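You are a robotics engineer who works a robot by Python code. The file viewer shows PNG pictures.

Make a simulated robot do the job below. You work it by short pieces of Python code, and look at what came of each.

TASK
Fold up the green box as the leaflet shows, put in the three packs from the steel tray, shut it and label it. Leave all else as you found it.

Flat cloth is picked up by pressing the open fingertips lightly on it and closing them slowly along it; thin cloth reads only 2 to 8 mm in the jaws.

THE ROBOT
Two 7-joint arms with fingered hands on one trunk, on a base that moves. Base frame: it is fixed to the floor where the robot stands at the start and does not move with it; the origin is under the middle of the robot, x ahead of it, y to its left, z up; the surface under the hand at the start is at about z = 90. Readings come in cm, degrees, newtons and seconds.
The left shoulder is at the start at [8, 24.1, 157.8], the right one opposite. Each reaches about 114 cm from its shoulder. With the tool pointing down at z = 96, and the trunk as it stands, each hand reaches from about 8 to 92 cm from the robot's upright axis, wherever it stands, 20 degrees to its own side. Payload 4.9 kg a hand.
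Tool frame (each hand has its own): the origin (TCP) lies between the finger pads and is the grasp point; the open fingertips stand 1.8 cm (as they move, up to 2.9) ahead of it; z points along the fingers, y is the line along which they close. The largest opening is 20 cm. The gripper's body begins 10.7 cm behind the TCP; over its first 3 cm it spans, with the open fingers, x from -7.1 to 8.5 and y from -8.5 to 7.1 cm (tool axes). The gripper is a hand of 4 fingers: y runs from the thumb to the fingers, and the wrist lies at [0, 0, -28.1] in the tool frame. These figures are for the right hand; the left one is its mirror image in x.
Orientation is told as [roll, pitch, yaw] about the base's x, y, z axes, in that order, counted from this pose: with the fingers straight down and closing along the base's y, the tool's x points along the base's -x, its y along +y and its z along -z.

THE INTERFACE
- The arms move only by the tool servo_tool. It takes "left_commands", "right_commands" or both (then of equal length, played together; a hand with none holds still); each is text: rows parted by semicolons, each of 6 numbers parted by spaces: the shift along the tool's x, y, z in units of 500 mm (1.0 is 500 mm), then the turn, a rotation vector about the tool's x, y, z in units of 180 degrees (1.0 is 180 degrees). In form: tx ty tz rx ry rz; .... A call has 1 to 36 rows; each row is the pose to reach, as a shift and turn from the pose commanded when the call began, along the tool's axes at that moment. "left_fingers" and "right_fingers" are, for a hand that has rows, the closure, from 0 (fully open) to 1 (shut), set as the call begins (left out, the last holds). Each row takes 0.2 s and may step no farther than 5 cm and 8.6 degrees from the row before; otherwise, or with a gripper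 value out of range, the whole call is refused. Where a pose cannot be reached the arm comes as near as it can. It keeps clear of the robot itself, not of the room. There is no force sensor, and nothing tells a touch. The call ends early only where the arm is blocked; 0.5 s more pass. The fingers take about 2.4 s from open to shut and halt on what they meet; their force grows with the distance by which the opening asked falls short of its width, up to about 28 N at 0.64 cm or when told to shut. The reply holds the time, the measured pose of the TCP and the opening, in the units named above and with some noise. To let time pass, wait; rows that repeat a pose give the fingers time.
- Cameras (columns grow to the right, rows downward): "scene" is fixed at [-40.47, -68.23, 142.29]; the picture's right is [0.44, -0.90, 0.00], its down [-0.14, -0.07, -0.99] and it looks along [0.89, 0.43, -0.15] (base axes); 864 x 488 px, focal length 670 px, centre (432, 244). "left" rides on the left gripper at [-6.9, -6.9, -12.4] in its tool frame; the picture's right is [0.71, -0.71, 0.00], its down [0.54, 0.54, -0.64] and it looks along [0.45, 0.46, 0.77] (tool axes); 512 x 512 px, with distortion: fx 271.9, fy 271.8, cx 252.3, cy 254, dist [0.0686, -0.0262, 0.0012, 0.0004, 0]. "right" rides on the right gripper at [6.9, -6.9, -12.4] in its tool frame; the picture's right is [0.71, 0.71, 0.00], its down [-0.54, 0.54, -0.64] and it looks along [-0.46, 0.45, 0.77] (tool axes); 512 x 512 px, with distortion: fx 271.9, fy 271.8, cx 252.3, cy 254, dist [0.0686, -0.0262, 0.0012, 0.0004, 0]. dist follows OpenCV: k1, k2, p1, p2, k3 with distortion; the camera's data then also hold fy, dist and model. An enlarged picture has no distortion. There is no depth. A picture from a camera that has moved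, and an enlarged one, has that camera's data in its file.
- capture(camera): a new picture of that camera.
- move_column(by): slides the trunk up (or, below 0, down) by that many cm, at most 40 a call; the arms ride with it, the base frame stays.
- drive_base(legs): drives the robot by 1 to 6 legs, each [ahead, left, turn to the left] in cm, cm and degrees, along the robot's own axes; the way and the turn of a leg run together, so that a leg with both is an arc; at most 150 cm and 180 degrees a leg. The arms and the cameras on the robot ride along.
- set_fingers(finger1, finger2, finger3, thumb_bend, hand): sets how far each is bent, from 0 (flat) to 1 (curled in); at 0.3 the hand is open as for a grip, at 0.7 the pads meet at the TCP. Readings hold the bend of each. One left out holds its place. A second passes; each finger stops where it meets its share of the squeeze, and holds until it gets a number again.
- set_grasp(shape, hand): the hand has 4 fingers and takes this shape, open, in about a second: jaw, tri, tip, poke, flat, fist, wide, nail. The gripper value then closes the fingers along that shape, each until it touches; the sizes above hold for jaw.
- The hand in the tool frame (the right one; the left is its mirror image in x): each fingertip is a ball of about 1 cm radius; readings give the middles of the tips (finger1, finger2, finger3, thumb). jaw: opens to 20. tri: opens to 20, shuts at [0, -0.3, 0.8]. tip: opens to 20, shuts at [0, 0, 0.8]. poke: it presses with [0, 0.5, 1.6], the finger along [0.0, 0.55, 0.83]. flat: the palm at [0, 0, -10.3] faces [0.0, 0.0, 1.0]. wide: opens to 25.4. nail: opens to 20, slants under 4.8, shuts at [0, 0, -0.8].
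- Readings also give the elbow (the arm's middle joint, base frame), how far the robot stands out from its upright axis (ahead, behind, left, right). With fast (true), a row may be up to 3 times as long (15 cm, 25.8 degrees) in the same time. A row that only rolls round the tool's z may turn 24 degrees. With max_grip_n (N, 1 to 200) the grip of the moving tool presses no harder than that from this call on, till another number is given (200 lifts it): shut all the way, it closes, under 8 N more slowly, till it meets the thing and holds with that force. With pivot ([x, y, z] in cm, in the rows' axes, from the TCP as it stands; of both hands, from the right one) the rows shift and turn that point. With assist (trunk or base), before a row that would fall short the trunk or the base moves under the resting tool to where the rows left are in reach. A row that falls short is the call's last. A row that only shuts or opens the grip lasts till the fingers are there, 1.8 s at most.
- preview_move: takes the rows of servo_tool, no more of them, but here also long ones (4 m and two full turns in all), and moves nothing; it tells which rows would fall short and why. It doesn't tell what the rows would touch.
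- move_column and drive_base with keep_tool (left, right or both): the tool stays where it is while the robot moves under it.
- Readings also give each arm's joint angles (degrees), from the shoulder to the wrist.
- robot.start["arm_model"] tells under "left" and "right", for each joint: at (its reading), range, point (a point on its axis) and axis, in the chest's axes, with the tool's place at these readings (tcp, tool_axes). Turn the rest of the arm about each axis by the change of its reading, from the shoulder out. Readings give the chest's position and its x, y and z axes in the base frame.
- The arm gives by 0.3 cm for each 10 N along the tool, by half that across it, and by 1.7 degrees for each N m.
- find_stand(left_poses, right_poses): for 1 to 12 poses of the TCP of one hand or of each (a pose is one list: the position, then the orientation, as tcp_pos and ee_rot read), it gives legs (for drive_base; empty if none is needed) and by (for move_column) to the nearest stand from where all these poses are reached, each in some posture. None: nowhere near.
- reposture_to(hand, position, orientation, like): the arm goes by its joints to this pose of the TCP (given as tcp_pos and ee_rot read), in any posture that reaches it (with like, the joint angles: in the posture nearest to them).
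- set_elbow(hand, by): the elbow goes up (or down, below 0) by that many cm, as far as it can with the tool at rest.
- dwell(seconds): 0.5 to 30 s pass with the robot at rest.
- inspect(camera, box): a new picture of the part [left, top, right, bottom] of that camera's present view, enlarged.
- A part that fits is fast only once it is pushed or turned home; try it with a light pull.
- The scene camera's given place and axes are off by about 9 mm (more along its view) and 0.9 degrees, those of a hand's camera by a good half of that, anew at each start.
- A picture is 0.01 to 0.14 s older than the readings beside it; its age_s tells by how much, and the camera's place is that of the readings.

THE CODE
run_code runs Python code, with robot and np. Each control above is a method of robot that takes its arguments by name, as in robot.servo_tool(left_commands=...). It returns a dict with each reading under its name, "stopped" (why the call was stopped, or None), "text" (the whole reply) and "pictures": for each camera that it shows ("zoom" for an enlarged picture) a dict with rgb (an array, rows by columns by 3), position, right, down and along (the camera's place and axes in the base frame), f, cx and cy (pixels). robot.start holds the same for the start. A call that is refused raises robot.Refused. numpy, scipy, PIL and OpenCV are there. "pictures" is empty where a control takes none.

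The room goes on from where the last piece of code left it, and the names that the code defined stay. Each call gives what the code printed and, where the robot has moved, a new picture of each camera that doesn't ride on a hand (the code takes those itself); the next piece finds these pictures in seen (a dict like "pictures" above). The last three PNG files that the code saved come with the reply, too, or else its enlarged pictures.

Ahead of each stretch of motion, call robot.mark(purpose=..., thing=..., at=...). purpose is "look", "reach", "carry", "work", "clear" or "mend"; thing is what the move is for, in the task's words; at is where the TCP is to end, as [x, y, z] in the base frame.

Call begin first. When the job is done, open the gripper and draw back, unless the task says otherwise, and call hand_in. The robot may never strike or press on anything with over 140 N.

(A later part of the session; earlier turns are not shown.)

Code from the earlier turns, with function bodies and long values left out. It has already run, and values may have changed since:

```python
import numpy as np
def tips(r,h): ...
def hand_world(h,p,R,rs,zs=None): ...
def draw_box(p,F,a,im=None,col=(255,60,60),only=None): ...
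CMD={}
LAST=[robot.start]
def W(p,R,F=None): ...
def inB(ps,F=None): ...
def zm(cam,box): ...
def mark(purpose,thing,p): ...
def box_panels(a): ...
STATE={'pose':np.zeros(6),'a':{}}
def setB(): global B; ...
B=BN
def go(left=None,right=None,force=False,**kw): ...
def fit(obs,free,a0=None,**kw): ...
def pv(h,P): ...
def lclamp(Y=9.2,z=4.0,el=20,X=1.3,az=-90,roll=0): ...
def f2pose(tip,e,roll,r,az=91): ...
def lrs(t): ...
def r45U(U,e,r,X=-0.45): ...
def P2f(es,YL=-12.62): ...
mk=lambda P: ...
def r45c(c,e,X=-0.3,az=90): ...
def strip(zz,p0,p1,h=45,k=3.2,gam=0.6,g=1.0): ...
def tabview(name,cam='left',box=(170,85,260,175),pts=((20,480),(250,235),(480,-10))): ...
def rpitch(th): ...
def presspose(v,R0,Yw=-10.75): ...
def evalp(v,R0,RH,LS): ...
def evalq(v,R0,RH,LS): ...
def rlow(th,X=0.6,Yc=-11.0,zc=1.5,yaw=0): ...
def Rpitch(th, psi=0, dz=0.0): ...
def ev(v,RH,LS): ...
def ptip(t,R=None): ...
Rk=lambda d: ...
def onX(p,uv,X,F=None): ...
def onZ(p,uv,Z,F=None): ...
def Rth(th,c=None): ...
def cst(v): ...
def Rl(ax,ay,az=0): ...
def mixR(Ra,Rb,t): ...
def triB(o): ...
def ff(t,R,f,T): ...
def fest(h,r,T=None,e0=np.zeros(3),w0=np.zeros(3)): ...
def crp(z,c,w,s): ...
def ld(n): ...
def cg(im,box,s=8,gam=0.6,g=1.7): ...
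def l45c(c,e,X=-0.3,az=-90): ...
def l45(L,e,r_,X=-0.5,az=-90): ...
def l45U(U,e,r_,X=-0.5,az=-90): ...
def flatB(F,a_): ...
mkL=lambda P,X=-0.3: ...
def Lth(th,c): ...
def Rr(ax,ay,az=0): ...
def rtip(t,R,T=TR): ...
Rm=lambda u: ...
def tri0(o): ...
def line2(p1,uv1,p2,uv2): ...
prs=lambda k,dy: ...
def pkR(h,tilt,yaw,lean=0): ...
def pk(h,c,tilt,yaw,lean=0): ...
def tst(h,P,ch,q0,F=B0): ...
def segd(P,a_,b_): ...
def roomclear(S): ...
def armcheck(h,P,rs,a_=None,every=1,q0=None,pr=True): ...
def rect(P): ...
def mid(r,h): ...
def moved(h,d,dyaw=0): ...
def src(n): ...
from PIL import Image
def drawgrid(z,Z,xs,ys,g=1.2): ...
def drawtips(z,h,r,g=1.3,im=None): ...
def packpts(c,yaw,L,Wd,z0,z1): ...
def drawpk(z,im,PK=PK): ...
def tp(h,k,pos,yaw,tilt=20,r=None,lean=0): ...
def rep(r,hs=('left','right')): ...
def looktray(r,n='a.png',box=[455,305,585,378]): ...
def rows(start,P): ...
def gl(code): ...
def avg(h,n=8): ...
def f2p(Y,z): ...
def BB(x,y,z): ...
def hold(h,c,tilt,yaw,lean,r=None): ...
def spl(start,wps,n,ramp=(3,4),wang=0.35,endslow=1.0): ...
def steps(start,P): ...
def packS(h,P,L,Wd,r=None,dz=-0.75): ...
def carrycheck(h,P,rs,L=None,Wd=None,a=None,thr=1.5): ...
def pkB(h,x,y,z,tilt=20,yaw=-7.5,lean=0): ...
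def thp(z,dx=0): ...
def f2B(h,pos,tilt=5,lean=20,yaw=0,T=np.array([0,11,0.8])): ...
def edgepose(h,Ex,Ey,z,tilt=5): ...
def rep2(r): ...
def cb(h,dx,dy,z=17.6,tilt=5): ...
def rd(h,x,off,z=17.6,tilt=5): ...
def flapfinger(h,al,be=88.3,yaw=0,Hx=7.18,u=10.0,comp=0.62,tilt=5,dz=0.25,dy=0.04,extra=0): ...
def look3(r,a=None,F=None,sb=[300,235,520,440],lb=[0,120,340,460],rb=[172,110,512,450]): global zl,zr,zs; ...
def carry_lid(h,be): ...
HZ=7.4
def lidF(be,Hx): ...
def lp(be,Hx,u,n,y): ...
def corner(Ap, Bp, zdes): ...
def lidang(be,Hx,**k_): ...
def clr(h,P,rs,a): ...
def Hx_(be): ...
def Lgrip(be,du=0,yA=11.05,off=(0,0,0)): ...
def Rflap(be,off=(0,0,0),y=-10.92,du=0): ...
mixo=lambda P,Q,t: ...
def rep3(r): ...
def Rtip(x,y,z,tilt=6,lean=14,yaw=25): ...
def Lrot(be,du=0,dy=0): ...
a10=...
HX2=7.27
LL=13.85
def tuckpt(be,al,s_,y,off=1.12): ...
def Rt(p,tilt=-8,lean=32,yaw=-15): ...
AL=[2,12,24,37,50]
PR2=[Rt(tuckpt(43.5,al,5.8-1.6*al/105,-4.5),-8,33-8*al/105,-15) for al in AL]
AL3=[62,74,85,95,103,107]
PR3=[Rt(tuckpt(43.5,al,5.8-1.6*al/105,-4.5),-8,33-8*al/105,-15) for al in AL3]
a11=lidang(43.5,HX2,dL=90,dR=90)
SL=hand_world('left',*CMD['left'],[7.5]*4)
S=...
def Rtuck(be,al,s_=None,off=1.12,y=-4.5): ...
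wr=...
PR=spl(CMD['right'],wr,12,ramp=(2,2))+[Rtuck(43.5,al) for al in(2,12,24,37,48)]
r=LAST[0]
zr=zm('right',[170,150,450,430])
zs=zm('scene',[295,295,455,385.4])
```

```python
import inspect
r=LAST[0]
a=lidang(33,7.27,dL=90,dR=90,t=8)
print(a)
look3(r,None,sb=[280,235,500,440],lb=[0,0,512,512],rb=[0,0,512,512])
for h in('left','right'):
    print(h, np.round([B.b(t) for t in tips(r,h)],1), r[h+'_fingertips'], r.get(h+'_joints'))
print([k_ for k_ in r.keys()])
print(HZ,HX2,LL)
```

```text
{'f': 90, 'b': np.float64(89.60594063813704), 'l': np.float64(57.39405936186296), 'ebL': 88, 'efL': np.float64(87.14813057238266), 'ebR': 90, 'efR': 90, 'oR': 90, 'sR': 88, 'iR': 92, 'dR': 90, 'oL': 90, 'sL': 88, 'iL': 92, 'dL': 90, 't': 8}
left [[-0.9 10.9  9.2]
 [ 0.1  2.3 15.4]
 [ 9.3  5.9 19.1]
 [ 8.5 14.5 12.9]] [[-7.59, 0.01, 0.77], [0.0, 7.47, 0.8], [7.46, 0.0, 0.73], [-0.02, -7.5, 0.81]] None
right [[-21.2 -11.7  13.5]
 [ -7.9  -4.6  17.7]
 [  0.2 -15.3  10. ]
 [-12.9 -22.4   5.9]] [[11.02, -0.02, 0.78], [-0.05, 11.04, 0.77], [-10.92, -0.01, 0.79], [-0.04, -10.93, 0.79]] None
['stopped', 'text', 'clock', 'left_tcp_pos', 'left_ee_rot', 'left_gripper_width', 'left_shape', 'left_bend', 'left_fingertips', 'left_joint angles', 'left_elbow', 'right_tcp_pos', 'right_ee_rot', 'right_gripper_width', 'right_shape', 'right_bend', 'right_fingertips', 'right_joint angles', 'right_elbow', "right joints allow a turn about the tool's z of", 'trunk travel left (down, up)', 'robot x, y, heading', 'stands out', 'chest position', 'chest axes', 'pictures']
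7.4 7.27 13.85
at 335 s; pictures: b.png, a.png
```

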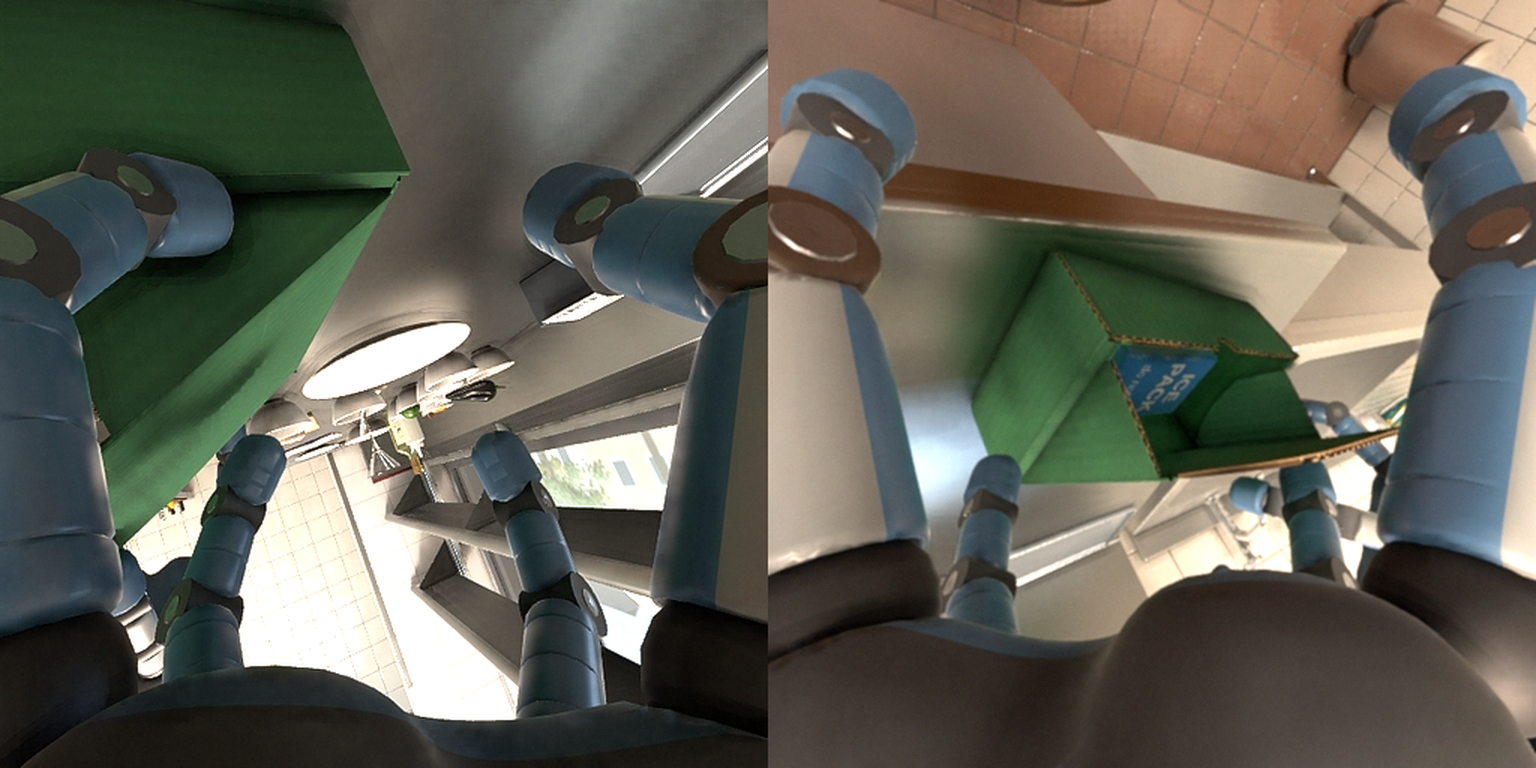

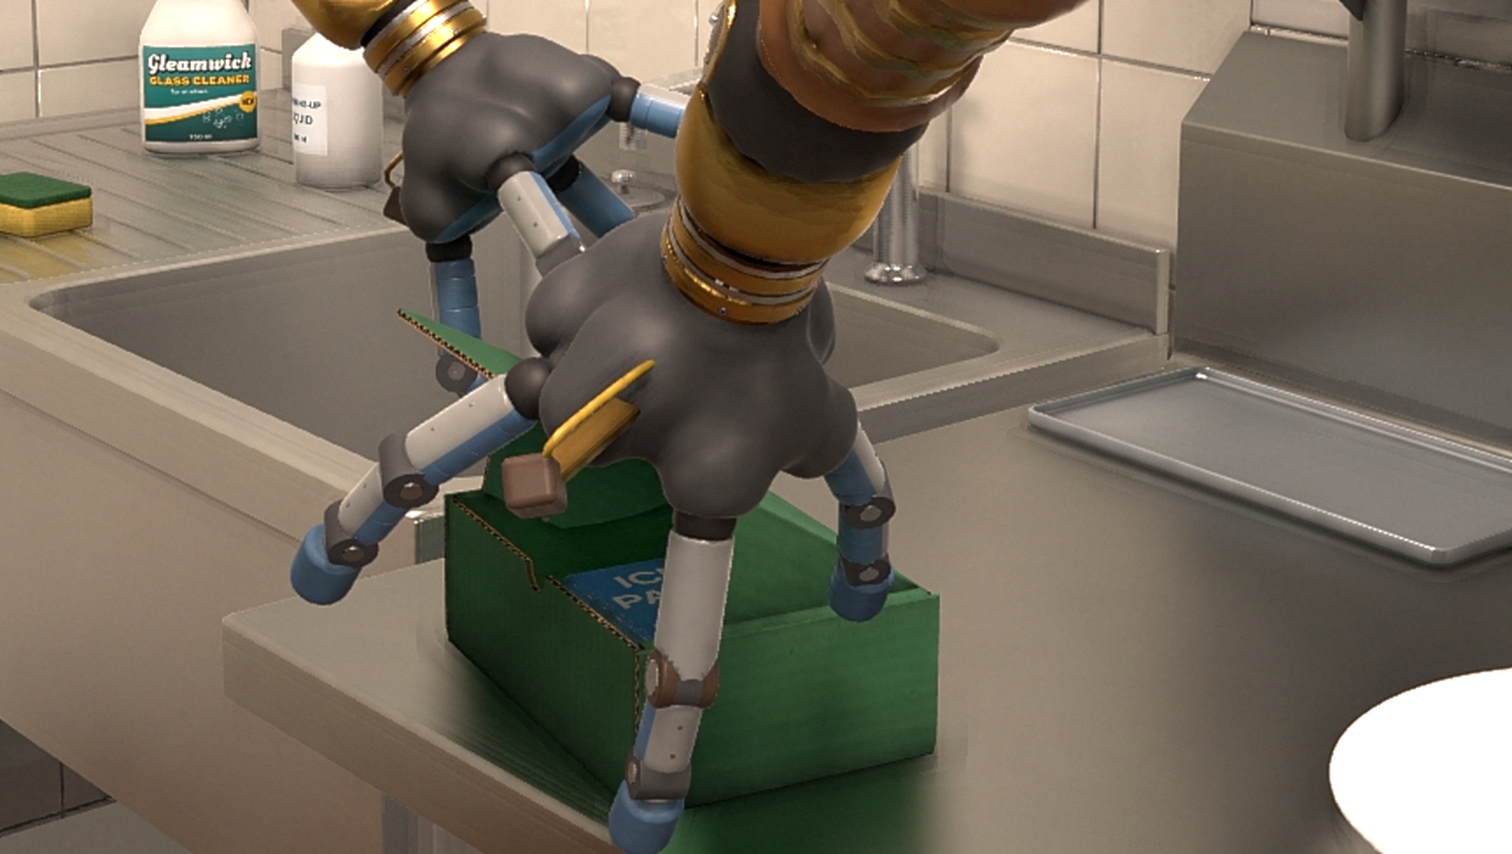

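```python
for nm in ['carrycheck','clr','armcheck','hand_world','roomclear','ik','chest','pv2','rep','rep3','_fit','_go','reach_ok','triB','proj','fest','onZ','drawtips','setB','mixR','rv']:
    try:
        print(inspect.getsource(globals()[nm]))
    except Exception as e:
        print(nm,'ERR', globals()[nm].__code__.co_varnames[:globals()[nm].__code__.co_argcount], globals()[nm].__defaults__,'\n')
print(r['left_joint angles'],r['right_joint angles'],r['left_elbow'],r['right_elbow'])
print({k_:np.round(v,1).tolist() for k_,v in box_panels(a).items()})
```

```text
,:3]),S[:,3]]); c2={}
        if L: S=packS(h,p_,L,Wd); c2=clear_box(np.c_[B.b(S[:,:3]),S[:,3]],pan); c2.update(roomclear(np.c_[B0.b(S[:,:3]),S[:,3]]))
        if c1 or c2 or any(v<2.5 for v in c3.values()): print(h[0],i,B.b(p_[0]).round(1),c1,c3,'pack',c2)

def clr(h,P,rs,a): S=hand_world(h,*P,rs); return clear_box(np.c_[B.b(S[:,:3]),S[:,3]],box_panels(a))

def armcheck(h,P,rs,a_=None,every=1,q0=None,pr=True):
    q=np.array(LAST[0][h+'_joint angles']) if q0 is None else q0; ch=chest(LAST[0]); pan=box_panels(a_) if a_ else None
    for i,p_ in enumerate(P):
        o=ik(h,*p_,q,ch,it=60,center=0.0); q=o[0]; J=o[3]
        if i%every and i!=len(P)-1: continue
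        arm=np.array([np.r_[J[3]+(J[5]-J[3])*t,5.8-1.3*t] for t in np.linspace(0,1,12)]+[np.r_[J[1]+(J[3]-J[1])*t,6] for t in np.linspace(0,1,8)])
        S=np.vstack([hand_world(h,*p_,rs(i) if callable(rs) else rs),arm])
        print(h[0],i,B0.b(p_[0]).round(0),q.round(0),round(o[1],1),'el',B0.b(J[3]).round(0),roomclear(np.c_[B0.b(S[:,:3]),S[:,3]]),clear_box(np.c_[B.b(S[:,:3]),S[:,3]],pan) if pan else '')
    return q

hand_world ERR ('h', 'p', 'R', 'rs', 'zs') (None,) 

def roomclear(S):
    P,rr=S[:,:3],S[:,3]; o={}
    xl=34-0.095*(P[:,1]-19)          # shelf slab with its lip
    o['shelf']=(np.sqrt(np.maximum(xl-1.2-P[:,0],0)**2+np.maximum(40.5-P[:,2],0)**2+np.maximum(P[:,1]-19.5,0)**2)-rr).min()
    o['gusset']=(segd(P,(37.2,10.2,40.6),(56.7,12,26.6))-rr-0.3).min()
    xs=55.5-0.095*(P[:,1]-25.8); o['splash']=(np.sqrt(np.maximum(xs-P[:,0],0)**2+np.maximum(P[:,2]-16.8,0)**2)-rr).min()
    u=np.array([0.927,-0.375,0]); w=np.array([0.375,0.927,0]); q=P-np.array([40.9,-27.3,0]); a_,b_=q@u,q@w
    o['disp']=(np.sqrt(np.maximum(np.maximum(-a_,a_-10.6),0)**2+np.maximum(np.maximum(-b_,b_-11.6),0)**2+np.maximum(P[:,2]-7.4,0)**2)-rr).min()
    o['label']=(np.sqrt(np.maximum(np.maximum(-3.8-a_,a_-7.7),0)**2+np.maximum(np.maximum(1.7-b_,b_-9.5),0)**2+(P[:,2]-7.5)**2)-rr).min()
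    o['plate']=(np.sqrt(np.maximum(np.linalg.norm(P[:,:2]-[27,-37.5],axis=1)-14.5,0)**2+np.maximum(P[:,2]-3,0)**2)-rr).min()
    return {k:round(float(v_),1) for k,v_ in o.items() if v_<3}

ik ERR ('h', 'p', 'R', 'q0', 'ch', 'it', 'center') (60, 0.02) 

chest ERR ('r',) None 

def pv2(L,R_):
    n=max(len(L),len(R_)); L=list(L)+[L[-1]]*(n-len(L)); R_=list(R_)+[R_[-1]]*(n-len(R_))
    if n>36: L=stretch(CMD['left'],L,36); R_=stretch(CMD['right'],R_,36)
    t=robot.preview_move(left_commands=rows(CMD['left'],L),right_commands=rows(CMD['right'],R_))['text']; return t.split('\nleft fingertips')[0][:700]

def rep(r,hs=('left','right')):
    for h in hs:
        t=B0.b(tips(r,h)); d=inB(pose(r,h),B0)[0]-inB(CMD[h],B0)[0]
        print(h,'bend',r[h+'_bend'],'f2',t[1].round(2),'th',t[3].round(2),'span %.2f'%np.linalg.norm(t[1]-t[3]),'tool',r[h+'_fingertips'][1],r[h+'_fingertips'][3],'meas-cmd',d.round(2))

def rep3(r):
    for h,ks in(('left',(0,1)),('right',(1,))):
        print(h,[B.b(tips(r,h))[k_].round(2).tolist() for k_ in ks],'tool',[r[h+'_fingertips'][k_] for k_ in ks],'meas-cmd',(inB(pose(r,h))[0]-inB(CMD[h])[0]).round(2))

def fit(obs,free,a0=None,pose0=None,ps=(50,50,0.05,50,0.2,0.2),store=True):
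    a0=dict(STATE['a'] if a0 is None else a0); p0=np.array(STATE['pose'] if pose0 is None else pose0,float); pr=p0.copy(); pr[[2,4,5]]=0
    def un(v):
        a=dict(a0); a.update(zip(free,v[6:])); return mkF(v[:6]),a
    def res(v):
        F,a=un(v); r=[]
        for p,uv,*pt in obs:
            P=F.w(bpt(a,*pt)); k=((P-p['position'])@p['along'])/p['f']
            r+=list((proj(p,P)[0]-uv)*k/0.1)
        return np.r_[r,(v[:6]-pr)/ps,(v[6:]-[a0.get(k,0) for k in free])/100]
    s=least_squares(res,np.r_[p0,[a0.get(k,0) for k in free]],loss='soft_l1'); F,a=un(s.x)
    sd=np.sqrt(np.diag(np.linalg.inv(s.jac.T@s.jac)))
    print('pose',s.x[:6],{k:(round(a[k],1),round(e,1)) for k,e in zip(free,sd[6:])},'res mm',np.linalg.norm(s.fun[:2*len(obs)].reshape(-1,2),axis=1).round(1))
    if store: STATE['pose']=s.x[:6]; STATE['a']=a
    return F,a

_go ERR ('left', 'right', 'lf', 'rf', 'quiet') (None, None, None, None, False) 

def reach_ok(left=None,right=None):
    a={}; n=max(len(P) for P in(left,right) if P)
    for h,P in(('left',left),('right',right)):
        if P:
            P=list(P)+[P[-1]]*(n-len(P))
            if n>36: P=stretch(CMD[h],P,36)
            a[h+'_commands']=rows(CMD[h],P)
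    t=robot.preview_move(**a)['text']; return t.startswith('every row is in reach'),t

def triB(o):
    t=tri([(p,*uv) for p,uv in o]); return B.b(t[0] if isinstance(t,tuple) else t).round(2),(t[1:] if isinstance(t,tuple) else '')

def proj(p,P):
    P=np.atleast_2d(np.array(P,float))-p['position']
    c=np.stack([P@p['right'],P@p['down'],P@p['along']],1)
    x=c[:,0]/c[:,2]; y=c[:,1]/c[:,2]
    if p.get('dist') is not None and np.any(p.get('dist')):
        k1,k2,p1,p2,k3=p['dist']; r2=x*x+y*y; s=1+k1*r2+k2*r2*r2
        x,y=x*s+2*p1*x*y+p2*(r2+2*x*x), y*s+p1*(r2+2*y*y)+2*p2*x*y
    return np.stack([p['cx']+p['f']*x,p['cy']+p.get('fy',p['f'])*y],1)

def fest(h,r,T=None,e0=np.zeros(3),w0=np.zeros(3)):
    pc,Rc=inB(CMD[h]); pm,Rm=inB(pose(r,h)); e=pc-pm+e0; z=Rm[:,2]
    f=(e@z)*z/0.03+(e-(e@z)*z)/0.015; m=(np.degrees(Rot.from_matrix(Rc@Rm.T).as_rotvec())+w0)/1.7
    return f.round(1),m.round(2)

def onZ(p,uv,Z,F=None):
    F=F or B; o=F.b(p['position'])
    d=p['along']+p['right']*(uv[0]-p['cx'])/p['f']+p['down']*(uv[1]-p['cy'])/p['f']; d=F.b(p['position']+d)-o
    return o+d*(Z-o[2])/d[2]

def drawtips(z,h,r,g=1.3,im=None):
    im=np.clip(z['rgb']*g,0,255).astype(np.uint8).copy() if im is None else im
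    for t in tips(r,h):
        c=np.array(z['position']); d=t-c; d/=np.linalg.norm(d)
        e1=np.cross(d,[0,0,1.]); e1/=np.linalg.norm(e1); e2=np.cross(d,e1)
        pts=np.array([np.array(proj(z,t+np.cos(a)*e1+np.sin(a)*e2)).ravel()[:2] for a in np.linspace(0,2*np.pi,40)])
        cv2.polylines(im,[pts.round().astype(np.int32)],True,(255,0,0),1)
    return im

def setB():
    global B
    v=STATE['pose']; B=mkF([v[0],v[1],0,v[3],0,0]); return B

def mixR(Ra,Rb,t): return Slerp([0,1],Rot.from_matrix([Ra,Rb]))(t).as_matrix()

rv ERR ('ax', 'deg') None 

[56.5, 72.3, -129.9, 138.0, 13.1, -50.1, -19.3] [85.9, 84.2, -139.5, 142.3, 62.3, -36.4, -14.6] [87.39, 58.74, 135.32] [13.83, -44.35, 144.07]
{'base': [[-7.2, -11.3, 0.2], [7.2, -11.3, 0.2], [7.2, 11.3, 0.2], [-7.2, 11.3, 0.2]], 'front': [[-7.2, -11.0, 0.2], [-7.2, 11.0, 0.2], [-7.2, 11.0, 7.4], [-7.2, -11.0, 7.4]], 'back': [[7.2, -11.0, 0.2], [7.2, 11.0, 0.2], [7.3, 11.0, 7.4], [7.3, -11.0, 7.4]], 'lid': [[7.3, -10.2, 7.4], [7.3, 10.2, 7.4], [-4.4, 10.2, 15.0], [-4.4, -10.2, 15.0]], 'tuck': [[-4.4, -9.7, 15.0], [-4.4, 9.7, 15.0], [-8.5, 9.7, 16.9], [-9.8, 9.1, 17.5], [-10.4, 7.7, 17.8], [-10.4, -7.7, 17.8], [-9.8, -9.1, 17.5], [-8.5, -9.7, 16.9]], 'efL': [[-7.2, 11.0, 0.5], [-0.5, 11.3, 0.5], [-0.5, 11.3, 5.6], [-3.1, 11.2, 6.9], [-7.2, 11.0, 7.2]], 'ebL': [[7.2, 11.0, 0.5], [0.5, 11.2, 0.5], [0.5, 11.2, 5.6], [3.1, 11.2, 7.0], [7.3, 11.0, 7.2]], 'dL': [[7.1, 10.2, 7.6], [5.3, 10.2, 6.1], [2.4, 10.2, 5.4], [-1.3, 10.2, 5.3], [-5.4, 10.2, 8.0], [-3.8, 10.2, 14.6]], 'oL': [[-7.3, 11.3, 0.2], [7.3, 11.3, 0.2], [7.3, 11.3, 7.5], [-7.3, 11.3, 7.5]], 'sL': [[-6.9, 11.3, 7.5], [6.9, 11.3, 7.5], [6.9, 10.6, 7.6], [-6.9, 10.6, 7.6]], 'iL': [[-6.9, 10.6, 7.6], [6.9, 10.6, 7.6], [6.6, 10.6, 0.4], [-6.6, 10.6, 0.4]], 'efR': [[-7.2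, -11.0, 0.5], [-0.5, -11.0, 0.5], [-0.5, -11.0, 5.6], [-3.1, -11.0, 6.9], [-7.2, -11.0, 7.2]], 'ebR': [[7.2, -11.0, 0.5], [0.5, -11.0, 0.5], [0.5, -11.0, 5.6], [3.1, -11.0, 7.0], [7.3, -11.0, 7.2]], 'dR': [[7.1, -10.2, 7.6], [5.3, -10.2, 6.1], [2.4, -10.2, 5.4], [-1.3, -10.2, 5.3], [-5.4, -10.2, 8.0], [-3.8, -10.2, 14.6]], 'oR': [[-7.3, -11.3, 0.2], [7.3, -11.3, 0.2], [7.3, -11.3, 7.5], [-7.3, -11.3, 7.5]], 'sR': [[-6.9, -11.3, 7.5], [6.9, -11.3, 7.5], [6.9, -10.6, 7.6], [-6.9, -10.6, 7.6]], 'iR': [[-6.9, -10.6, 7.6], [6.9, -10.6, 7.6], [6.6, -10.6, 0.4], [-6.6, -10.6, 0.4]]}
at 335 s; pictures: none, as the robot has not moved
```

```python
zr=zm('right',[120,140,440,460]); zs=zm('scene',[300,290,470,440]); zl=zm('left',[0,0,380,380])
print(zr['rgb'].shape,zs['rgb'].shape,zl['rgb'].shape)
g=lambda z,k_: np.clip(z['rgb']*float(k_),0,255).astype(np.uint8)
Image.fromarray(g(zr,1.9)).save('b.png'); Image.fromarray(g(zs,1.7)).resize((1728,976),Image.LANCZOS).save('a.png'); Image.fromarray(g(zl,1.7)).save('c.png')
print(STATE['pose'])
```

```text
(512, 512, 3) (488, 864, 3) (512, 512, 3)
[-1.78 -3.04  0.   -5.43  0.    0.  ]
at 335 s; pictures: b.png, a.png, c.png
```

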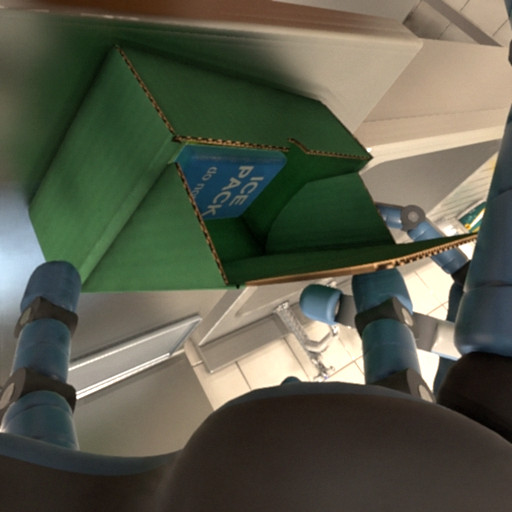

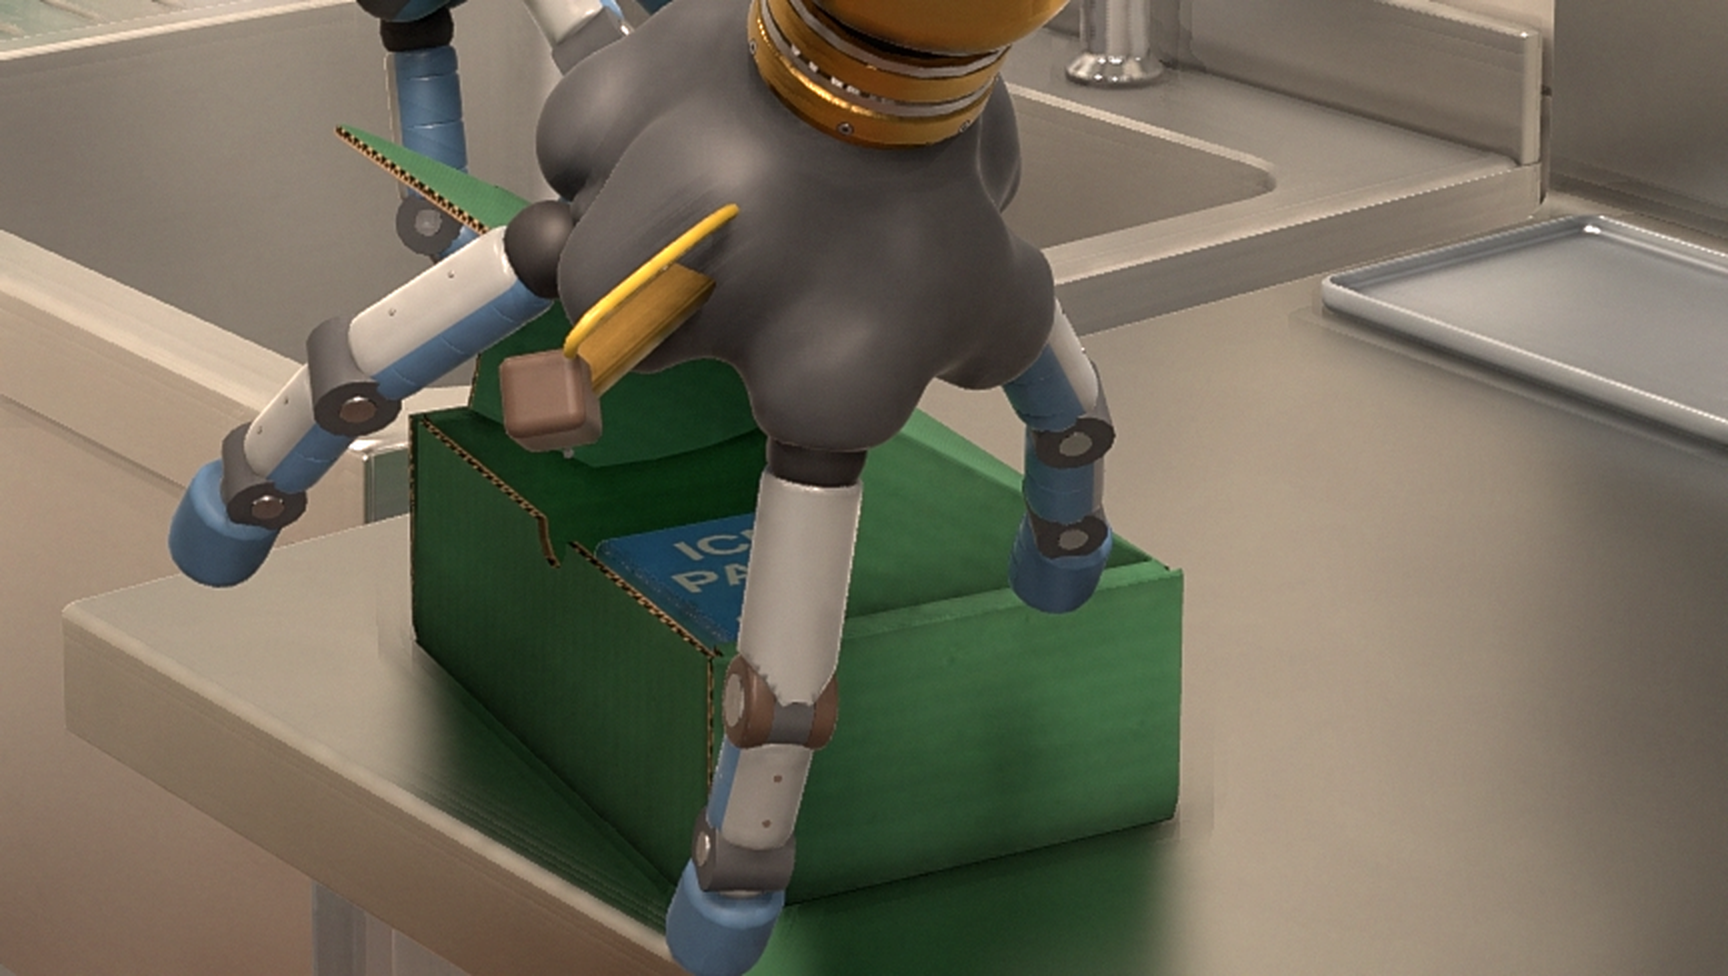

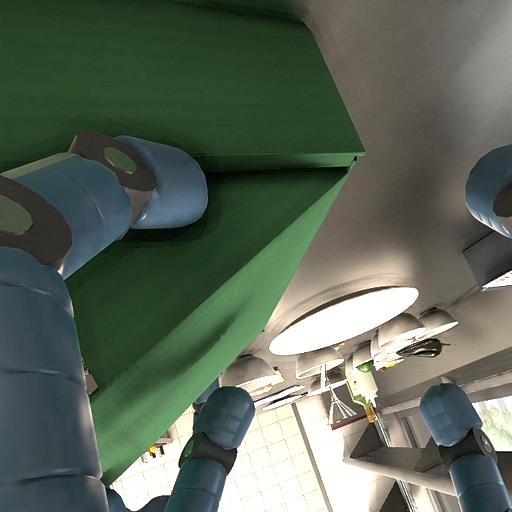

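```python
S2=lambda u,v:(u/2,v/2)
obs=[(zr,(177,138),'front',-14.5,-11,0),(zr,(370,158),'front',-14.5,11,0),(zr,(118,46),'front',-7.22,-11,0),(zr,(229,286),'lid',28.1,-10.05,0),(zr,(176,163),'dR',25.2,-16.4,0),
(zs,S2(423,420),'front',-14.5,11,0),(zs,S2(716,652),'front',-14.5,-11,0),(zs,S2(416,640),'front',-7.22,11,0),(zs,S2(1170,568),'back',14.3,-11,0),(zl,(355,160),'back',14.3,11,0)]
F,a1=fit(obs,['b','l','dR'],lidang(33,7.27,dL=90,dR=90,t=8),store=False)
print('beta',180-a1['b']-a1['l'])
a=lidang(180-a1['b']-a1['l'],7.27,dL=90,dR=90,t=6)
im=np.hstack([draw_box(zr,B,a,g(zr,1.9)),draw_box(zl,B,a,g(zl,1.7))]); Image.fromarray(im).resize((1800,900),Image.LANCZOS).save('b.png')
Image.fromarray(draw_box(zs,B,a,g(zs,1.7))).resize((1728,976),Image.LANCZOS).save('a.png')
```

```text
pose [-1.98 -3.63  0.03 -6.95 -0.01 -0.07] {'b': (np.float64(90.0), np.float64(0.9)), 'l': (np.float64(59.3), np.float64(1.3)), 'dR': (np.float64(93.0), np.float64(1.9))} res mm [1.  1.  1.3 1.2 0.1 2.4 2.5 1.1 1.4 2.1]
beta 30.700068657681847
at 335 s; pictures: b.png, a.png
```

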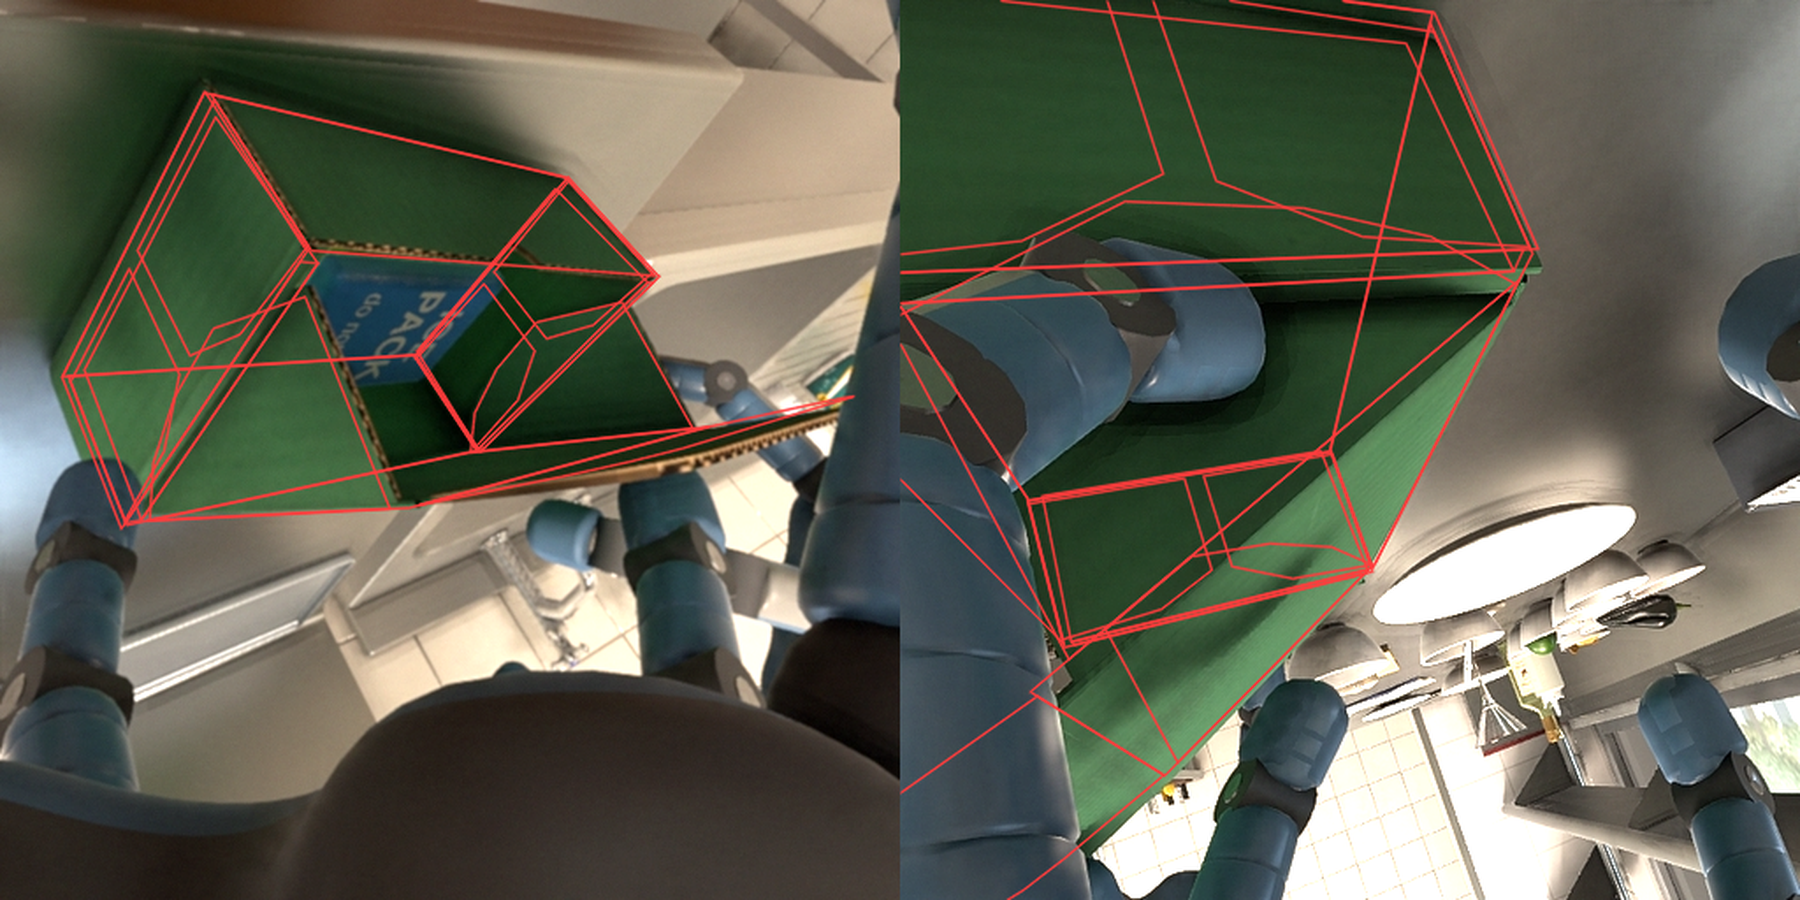

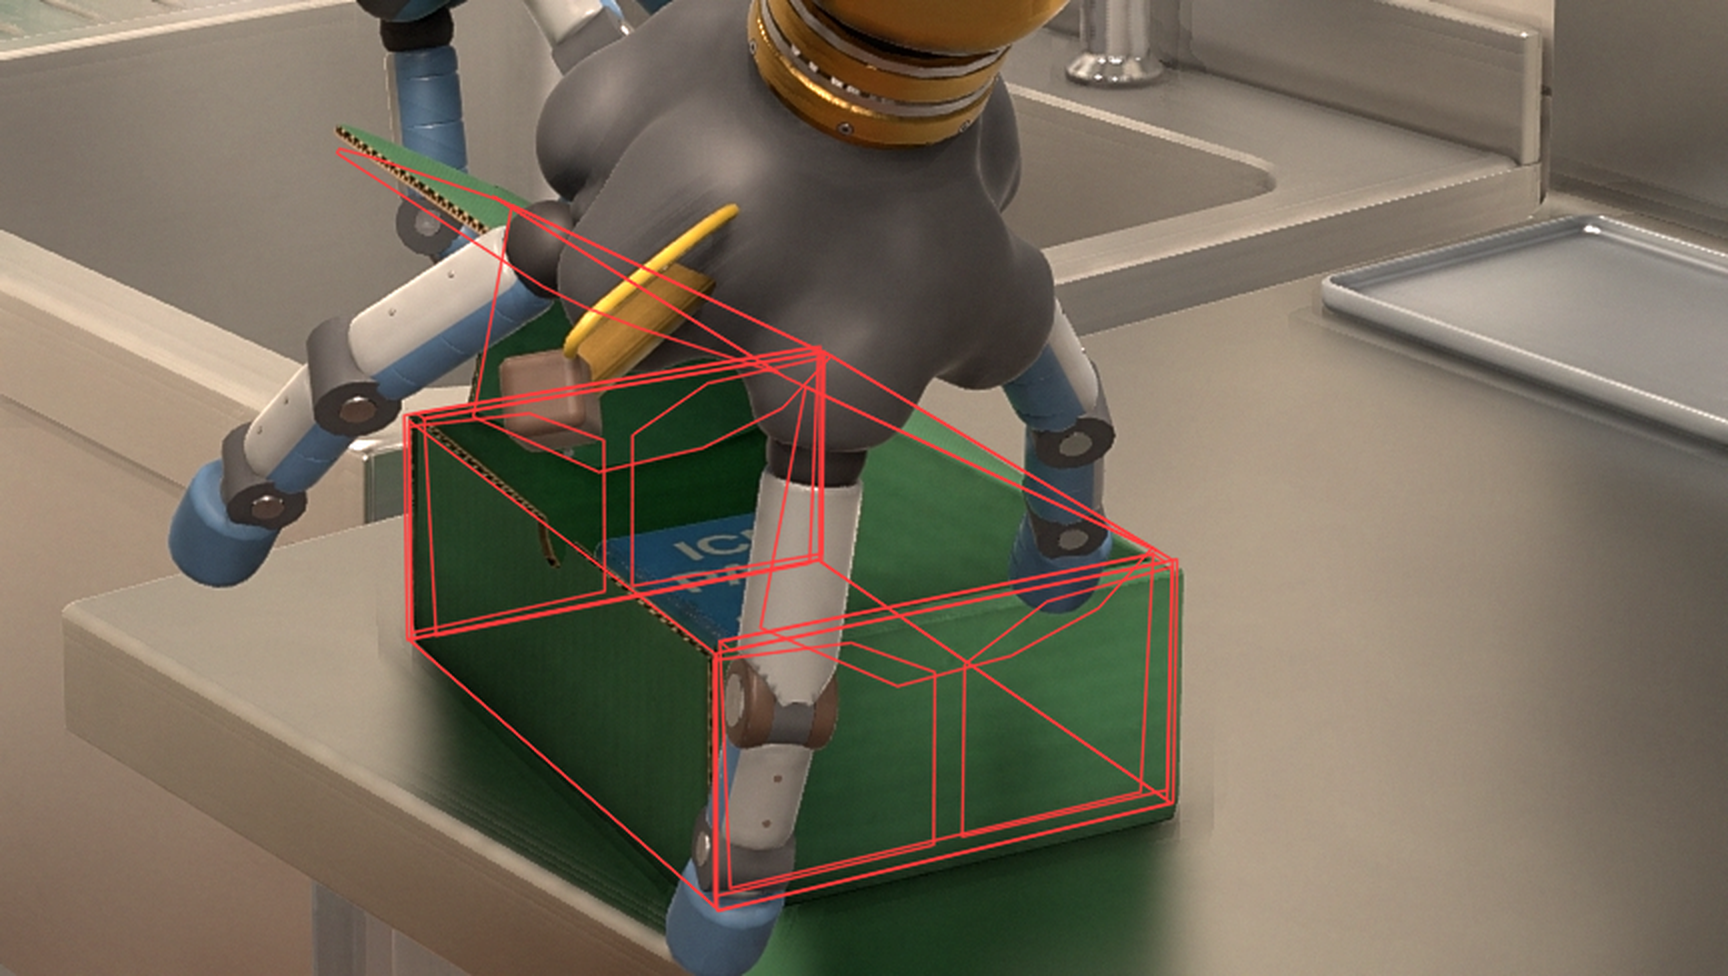

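```python
obs2=obs+[(zs,S2(338,128),'tuck',34.6,7.6,0)]
F,a1=fit(obs2,['l','dR','t'],lidang(31,7.27,dL=90,dR=90,t=2),store=True); setB()
print('beta',180-a1['b']-a1['l'],a1['t'])
for h in('left','right'): print(h,np.round(B.b(tips(r,h)),2))
def corner23(Ap,Bp,zdes):
    # left hand: f2 (+y) at Ap, f3 (+x) at Bp
    d=Bp-Ap; L=np.linalg.norm(d); d=d/L; z_=zdes-(zdes@d)*d; z_/=np.linalg.norm(z_)
    e=np.cross(z_,d); x_=(d+e)/np.sqrt(2); y_=(-d+e)/np.sqrt(2); R=np.c_[x_,y_,z_]; rr=L/np.sqrt(2)
    return Ap-R@np.array([0,rr,0.8]),R,rr
a=lidang(31,7.27,dL=90,dR=92,t=1)
for zy in(0.0,-0.15,0.15):
  for u_ in(11,11.8):
    A_=lp(34,7.27,u_,-1.3,-0.5); B_=np.array([8.42,-0.5,6.4])
    p_,R_,rr=corner23(A_,B_,np.array([-0.66,zy,-0.75]))
    print(zy,u_,A_.round(2),'r',round(rr,2),'det',np.linalg.det(R_).round(2),'z',R_[:,2].round(2),'f1',(p_+R_@[-rr,0,.8]).round(1),'th',(p_+R_@[0,-rr,.8]).round(1))
    P=spl(CMD['left'],[W(p_,R_,B)],14); armcheck('left',P,rr,a,every=100)
```

```text
pose [-2.02 -3.61  0.05 -6.88 -0.05 -0.09] {'l': (np.float64(59.8), np.float64(0.5)), 'dR': (np.float64(93.0), np.float64(1.6)), 't': (np.float64(-1.2), np.float64(1.9))} res mm [0.7 1.  1.  1.2 0.2 2.9 2.8 0.6 1.2 2.1 4.5]
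beta 30.60872480305361 -1.171687205889657
left [[-0.98 11.47  9.24]
 [ 0.23  2.91 15.45]
 [ 9.36  6.75 19.1 ]
 [ 8.3  15.26 12.88]]
right [[-20.7  -11.67  13.51]
 [ -7.63  -4.16  17.7 ]
 [  0.75 -14.72  10.04]
 [-12.11 -22.14   5.9 ]]
0.0 11 [-1.12 -0.5  14.63] r 8.91 det 1.0 z [-0.65  0.   -0.76] f1 [-1.1 12.1 14.6] th [ 8.4 12.1  6.4]
l 0 [ 3.  5. 15.] [  54.   75. -129.  137.   17.  -48.  -18.] 0.0 el [-10.  60.  48.] {} {'efL': 0.8, 'dL': 0.6, 'oL': -0.0, 'sL': -0.0, 'iL': 0.4}
l 13 [ 3.  2. 11.] [   7.   87. -127.   81.  131.  -76.  -86.] 0.0 el [ 7. 30. 57.] {} {'back': -0.1, 'lid': 0.3, 'ebL': 0.3, 'dL': 1.3, 'oL': 0.1, 'sL': 0.8, 'iL': 0.9}
0.0 11.8 [-1.79 -0.5  15.08] r 9.47 det 1.0 z [-0.65  0.   -0.76] f1 [-1.8 12.9 15.1] th [ 8.4 12.9  6.4]
l 0 [ 3.  5. 15.] [  54.   75. -129.  137.   17.  -48.  -18.] 0.0 el [-10.  60.  48.] {} {'efL': 0.4, 'dL': 0.8, 'oL': -0.1, 'sL': -0.1, 'iL': 0.4}
l 13 [ 3.  2. 11.] [   8.   88. -127.   83.  131.  -75.  -86.] 0.0 el [ 7. 30. 58.] {} {'back': -0.1, 'lid': 0.3, 'ebL': 0.9, 'oL': 0.7, 'sL': 1.2, 'iL': 1.5}
-0.15 11 [-1.12 -0.5  14.63] r 8.91 det 1.0 z [-0.65 -0.15 -0.75] f1 [-2.3 12.  13.2] th [ 7.2 12.   5. ]
l 0 [ 3.  5. 15.] [  54.   75. -129.  137.   17.  -48.  -18.] 0.0 el [-10.  60.  48.] {} {'efL': 0.7, 'dL': 0.5, 'oL': -0.1, 'sL': -0.1, 'iL': 0.4}
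l 13 [ 2.  2. 10.] [  12.   86. -128.   84.  134.  -69.  -89.] 0.0 el [ 7. 34. 57.] {} {'back': -0.3, 'lid': 0.3, 'ebL': -0.4, 'dL': 0.5, 'oL': -0.6, 'sL': 1.0, 'iL': 0.1}
-0.15 11.8 [-1.79 -0.5  15.08] r 9.47 det 1.0 z [-0.64 -0.15 -0.75] f1 [-3.1 12.7 13.6] th [ 7.1 12.7  4.9]
l 0 [ 3.  5. 15.] [  54.   75. -129.  137.   17.  -48.  -18.] 0.0 el [-10.  60.  48.] {} {'efL': 0.4, 'dL': 0.7, 'oL': -0.2, 'sL': -0.2, 'iL': 0.4}
l 13 [ 2.  2. 11.] [  13.   87. -128.   86.  133.  -68.  -88.] 0.0 el [ 7. 34. 57.] {} {'back': -0.1, 'lid': 0.3, 'ebL': 0.4, 'dL': 1.3, 'oL': 0.2, 'sL': 1.4, 'iL': 0.9}
0.15 11 [-1.12 -0.5  14.63] r 8.91 det 1.0 z [-0.65  0.15 -0.75] f1 [ 0.1 12.  16. ] th [ 9.6 12.   7.8]
l 0 [ 3.  5. 15.] [  54.   75. -129.  137.   17.  -48.  -18.] 0.0 el [-10.  60.  48.] {} {'efL': 0.8, 'dL': 0.6, 'oL': -0.0, 'sL': -0.0, 'iL': 0.5}
l 13 [ 3.  1. 12.] [   2.   87. -127.   78.  129.  -82.  -85.] 0.0 el [ 8. 26. 57.] {} {'back': -0.1, 'lid': 0.3, 'ebL': 1.3, 'oL': 1.2}
0.15 11.8 [-1.79 -0.5  15.08] r 9.47 det 1.0 z [-0.64  0.15 -0.75] f1 [-0.5 12.7 16.6] th [ 9.7 12.7  7.9]
l 0 [ 3.  5. 15.] [  54.   75. -129.  137.   17.  -48.  -18.] 0.0 el [-10.  60.  48.] {} {'efL': 0.5, 'dL': 0.8, 'oL': -0.1, 'sL': -0.1, 'iL': 0.5}
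l 13 [ 3.  2. 12.] [   3.   88. -127.   79.  128.  -81.  -84.] 0.0 el [ 8. 26. 58.] {} {'back': -0.1, 'lid': 0.3}
at 335 s; pictures: none, as the robot has not moved
```

```python
A_=lp(33.5,7.27,11.4,-1.3,-0.6); B_=np.array([8.6,-0.6,6.4])
pL,RL,rrL=corner23(A_,B_,np.array([-0.65,0.08,-0.75])); print(A_,rrL,'closure',1-2*(rrL-1)/20)
p0,R0=inB(CMD['left'],B)
def byf2(A2,R,rr): return A2-R@np.array([0,rr,0.8]),R
w1=byf2(np.array([-0.9,1.6,16.6]),mixR(R0,RL,0.2),rrL)
w2=byf2(np.array([-0.2,0.3,16.6]),mixR(R0,RL,0.6),rrL)
w3=byf2(A_+np.array([0.75,0,0.55]),mixR(R0,RL,0.93),rrL)
PL=spl(CMD['left'],[W(*w,B) for w in(w1,w2,w3,(pL,RL))],17,ramp=(1,4))
print(steps(CMD['left'],PL))
SR=hand_world('right',*CMD['right'],11)
for i,p_ in enumerate([CMD['left']]+PL):
    rr=min(rrL,7.5+4.2*0.2*(i+0.7))
    S=hand_world('left',*p_,rr); d=(np.linalg.norm(S[:,None,:3]-SR[None,:,:3],axis=2)-S[:,None,3]-SR[None,:,3]).min()
    pp,RR=inB(p_,B); T=[(pp+RR@v).round(1) for v in([-rr,0,.8],[0,rr,.8],[rr,0,.8],[0,-rr,.8])]
    print(i,*T,clr('left',p_,rr,a),'R',round(d,1))
print(pv('left',PL)); armcheck('left',PL,rrL,a,every=2)
```

```text
[-1.52 -0.6  14.78] 9.288415418564279 closure 0.1711584581435721
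[0.6 5.3]
0 [-1.3 11.7  9. ] [-0.1  2.5 15.7] [ 9.9  6.6 19.5] [ 8.7 15.8 12.8] {'efL': 1.4, 'dL': 0.3, 'oL': 0.2, 'sL': 0.2, 'iL': 0.5} R 6.9
1 [-2.  12.2  8.8] [-0.6  1.9 16. ] [10.6  6.1 19.9] [ 9.2 16.4 12.7] {'efL': 1.1, 'dL': 0.7, 'oL': 0.3, 'sL': 0.3, 'iL': 0.7} R 6.6
2 [-2.6 12.7  9.4] [-0.9  1.6 16.3] [11.2  5.5 19.6] [ 9.5 16.6 12.7] {'dL': 1.2, 'oL': 1.0, 'sL': 1.0, 'iL': 1.5} R 6.4
3 [-2.7 13.  10.2] [-0.9  1.6 16.5] [11.5  5.  19. ] [ 9.7 16.4 12.7] {} R 6.5
4 [-2.8 13.2 11. ] [-0.9  1.5 16.7] [11.8  4.4 18.3] [ 9.9 16.1 12.6] {} R 6.5
5 [-2.8 13.4 11.7] [-0.8  1.4 16.8] [12.1  3.8 17.5] [10.1 15.8 12.5] {} R 6.5
6 [-2.6 13.4 12.4] [-0.7  1.2 16.8] [12.3  3.2 16.6] [10.3 15.4 12.2] {} R 6.5
7 [-2.4 13.4 13. ] [-0.6  0.9 16.8] [12.4  2.5 15.7] [10.6 15.  11.9] {} R 6.4
8 [-2.1 13.3 13.6] [-0.4  0.6 16.7] [12.5  1.9 14.7] [10.8 14.5 11.5] {} R 6.4
9 [-1.8 13.2 14.1] [-0.2  0.4 16.6] [12.5  1.3 13.6] [11.  14.1 11.1] {} R 6.4
10 [-1.4 13.  14.6] [-0.1  0.1 16.5] [12.4  0.7 12.5] [11.1 13.7 10.6] {} R 6.4
11 [-1.  12.9 15. ] [-0.  -0.2 16.3] [12.2  0.2 11.4] [11.2 13.3 10.1] {} R 6.4
12 [-0.7 12.7 15.3] [-0.  -0.4 16.1] [11.7 -0.1 10.3] [11.1 13.   9.5] {} R 6.3
13 [-0.5 12.6 15.6] [-0.3 -0.5 15.8] [11.  -0.4  9. ] [10.8 12.7  8.8] {} R 6.1
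14 [-0.5 12.5 15.6] [-0.7 -0.6 15.4] [10.2 -0.6  8. ] [10.3 12.6  8.2] {'lid': 1.5} R 5.8
15 [-0.7 12.5 15.6] [-1.1 -0.6 15.1] [ 9.4 -0.6  7.2] [ 9.8 12.5  7.7] {'back': 0.9, 'lid': 0.9} R 5.6
16 [-0.8 12.5 15.6] [-1.4 -0.6 14.9] [ 8.9 -0.6  6.7] [ 9.5 12.5  7.4] {'back': 0.3, 'lid': 0.5, 'ebL': 1.4, 'oL': 1.2} R 5.4
17 [-0.8 12.5 15.6] [-1.5 -0.6 14.8] [ 8.6 -0.6  6.4] [ 9.3 12.5  7.2] {'back': 0.0, 'lid': 0.4, 'ebL': 1.2, 'oL': 1.0, 'sL': 1.4} R 5.3
every row is in reach
l 0 [ 3.  5. 15.] [  53.   76. -129.  137.   18.  -48.  -18.] 0.0 el [-9. 59. 49.] {} {'efL': 0.8, 'dL': 0.8, 'oL': 0.2, 'sL': 0.2, 'iL': 0.7}
l 2 [ 3.  5. 15.] [  43.   88. -126.  134.   36.  -43.  -18.] 0.0 el [-3. 55. 58.] {} {}
l 4 [ 4.  5. 15.] [  34.   97. -127.  128.   59.  -35.  -26.] 0.0 el [ 2. 49. 65.] {} {}
l 6 [ 4.  4. 15.] [  26.  101. -129.  121.   86.  -34.  -46.] 0.0 el [ 4. 44. 68.] {} {}
l 8 [ 4.  3. 15.] [  21.  100. -128.  111.  107.  -43.  -63.] 0.0 el [ 5. 40. 67.] {} {}
l 10 [ 5.  2. 14.] [  16.   97. -127.  101.  119.  -55.  -74.] 0.0 el [ 7. 36. 65.] {} {}
l 12 [ 4.  2. 13.] [  11.   93. -127.   91.  125.  -67.  -80.] 0.0 el [ 8. 32. 62.] {} {}
l 14 [ 4.  2. 12.] [   7.   89. -127.   84.  128.  -75.  -83.] 0.0 el [ 8. 29. 59.] {} {'back': 0.9, 'lid': 0.9}
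l 16 [ 3.  2. 12.] [   5.   88. -127.   81.  129.  -78.  -84.] 0.0 el [ 8. 28. 58.] {} {'back': 0.0, 'lid': 0.4, 'ebL': 1.2, 'oL': 1.0, 'sL': 1.4}
at 335 s; pictures: scene
```

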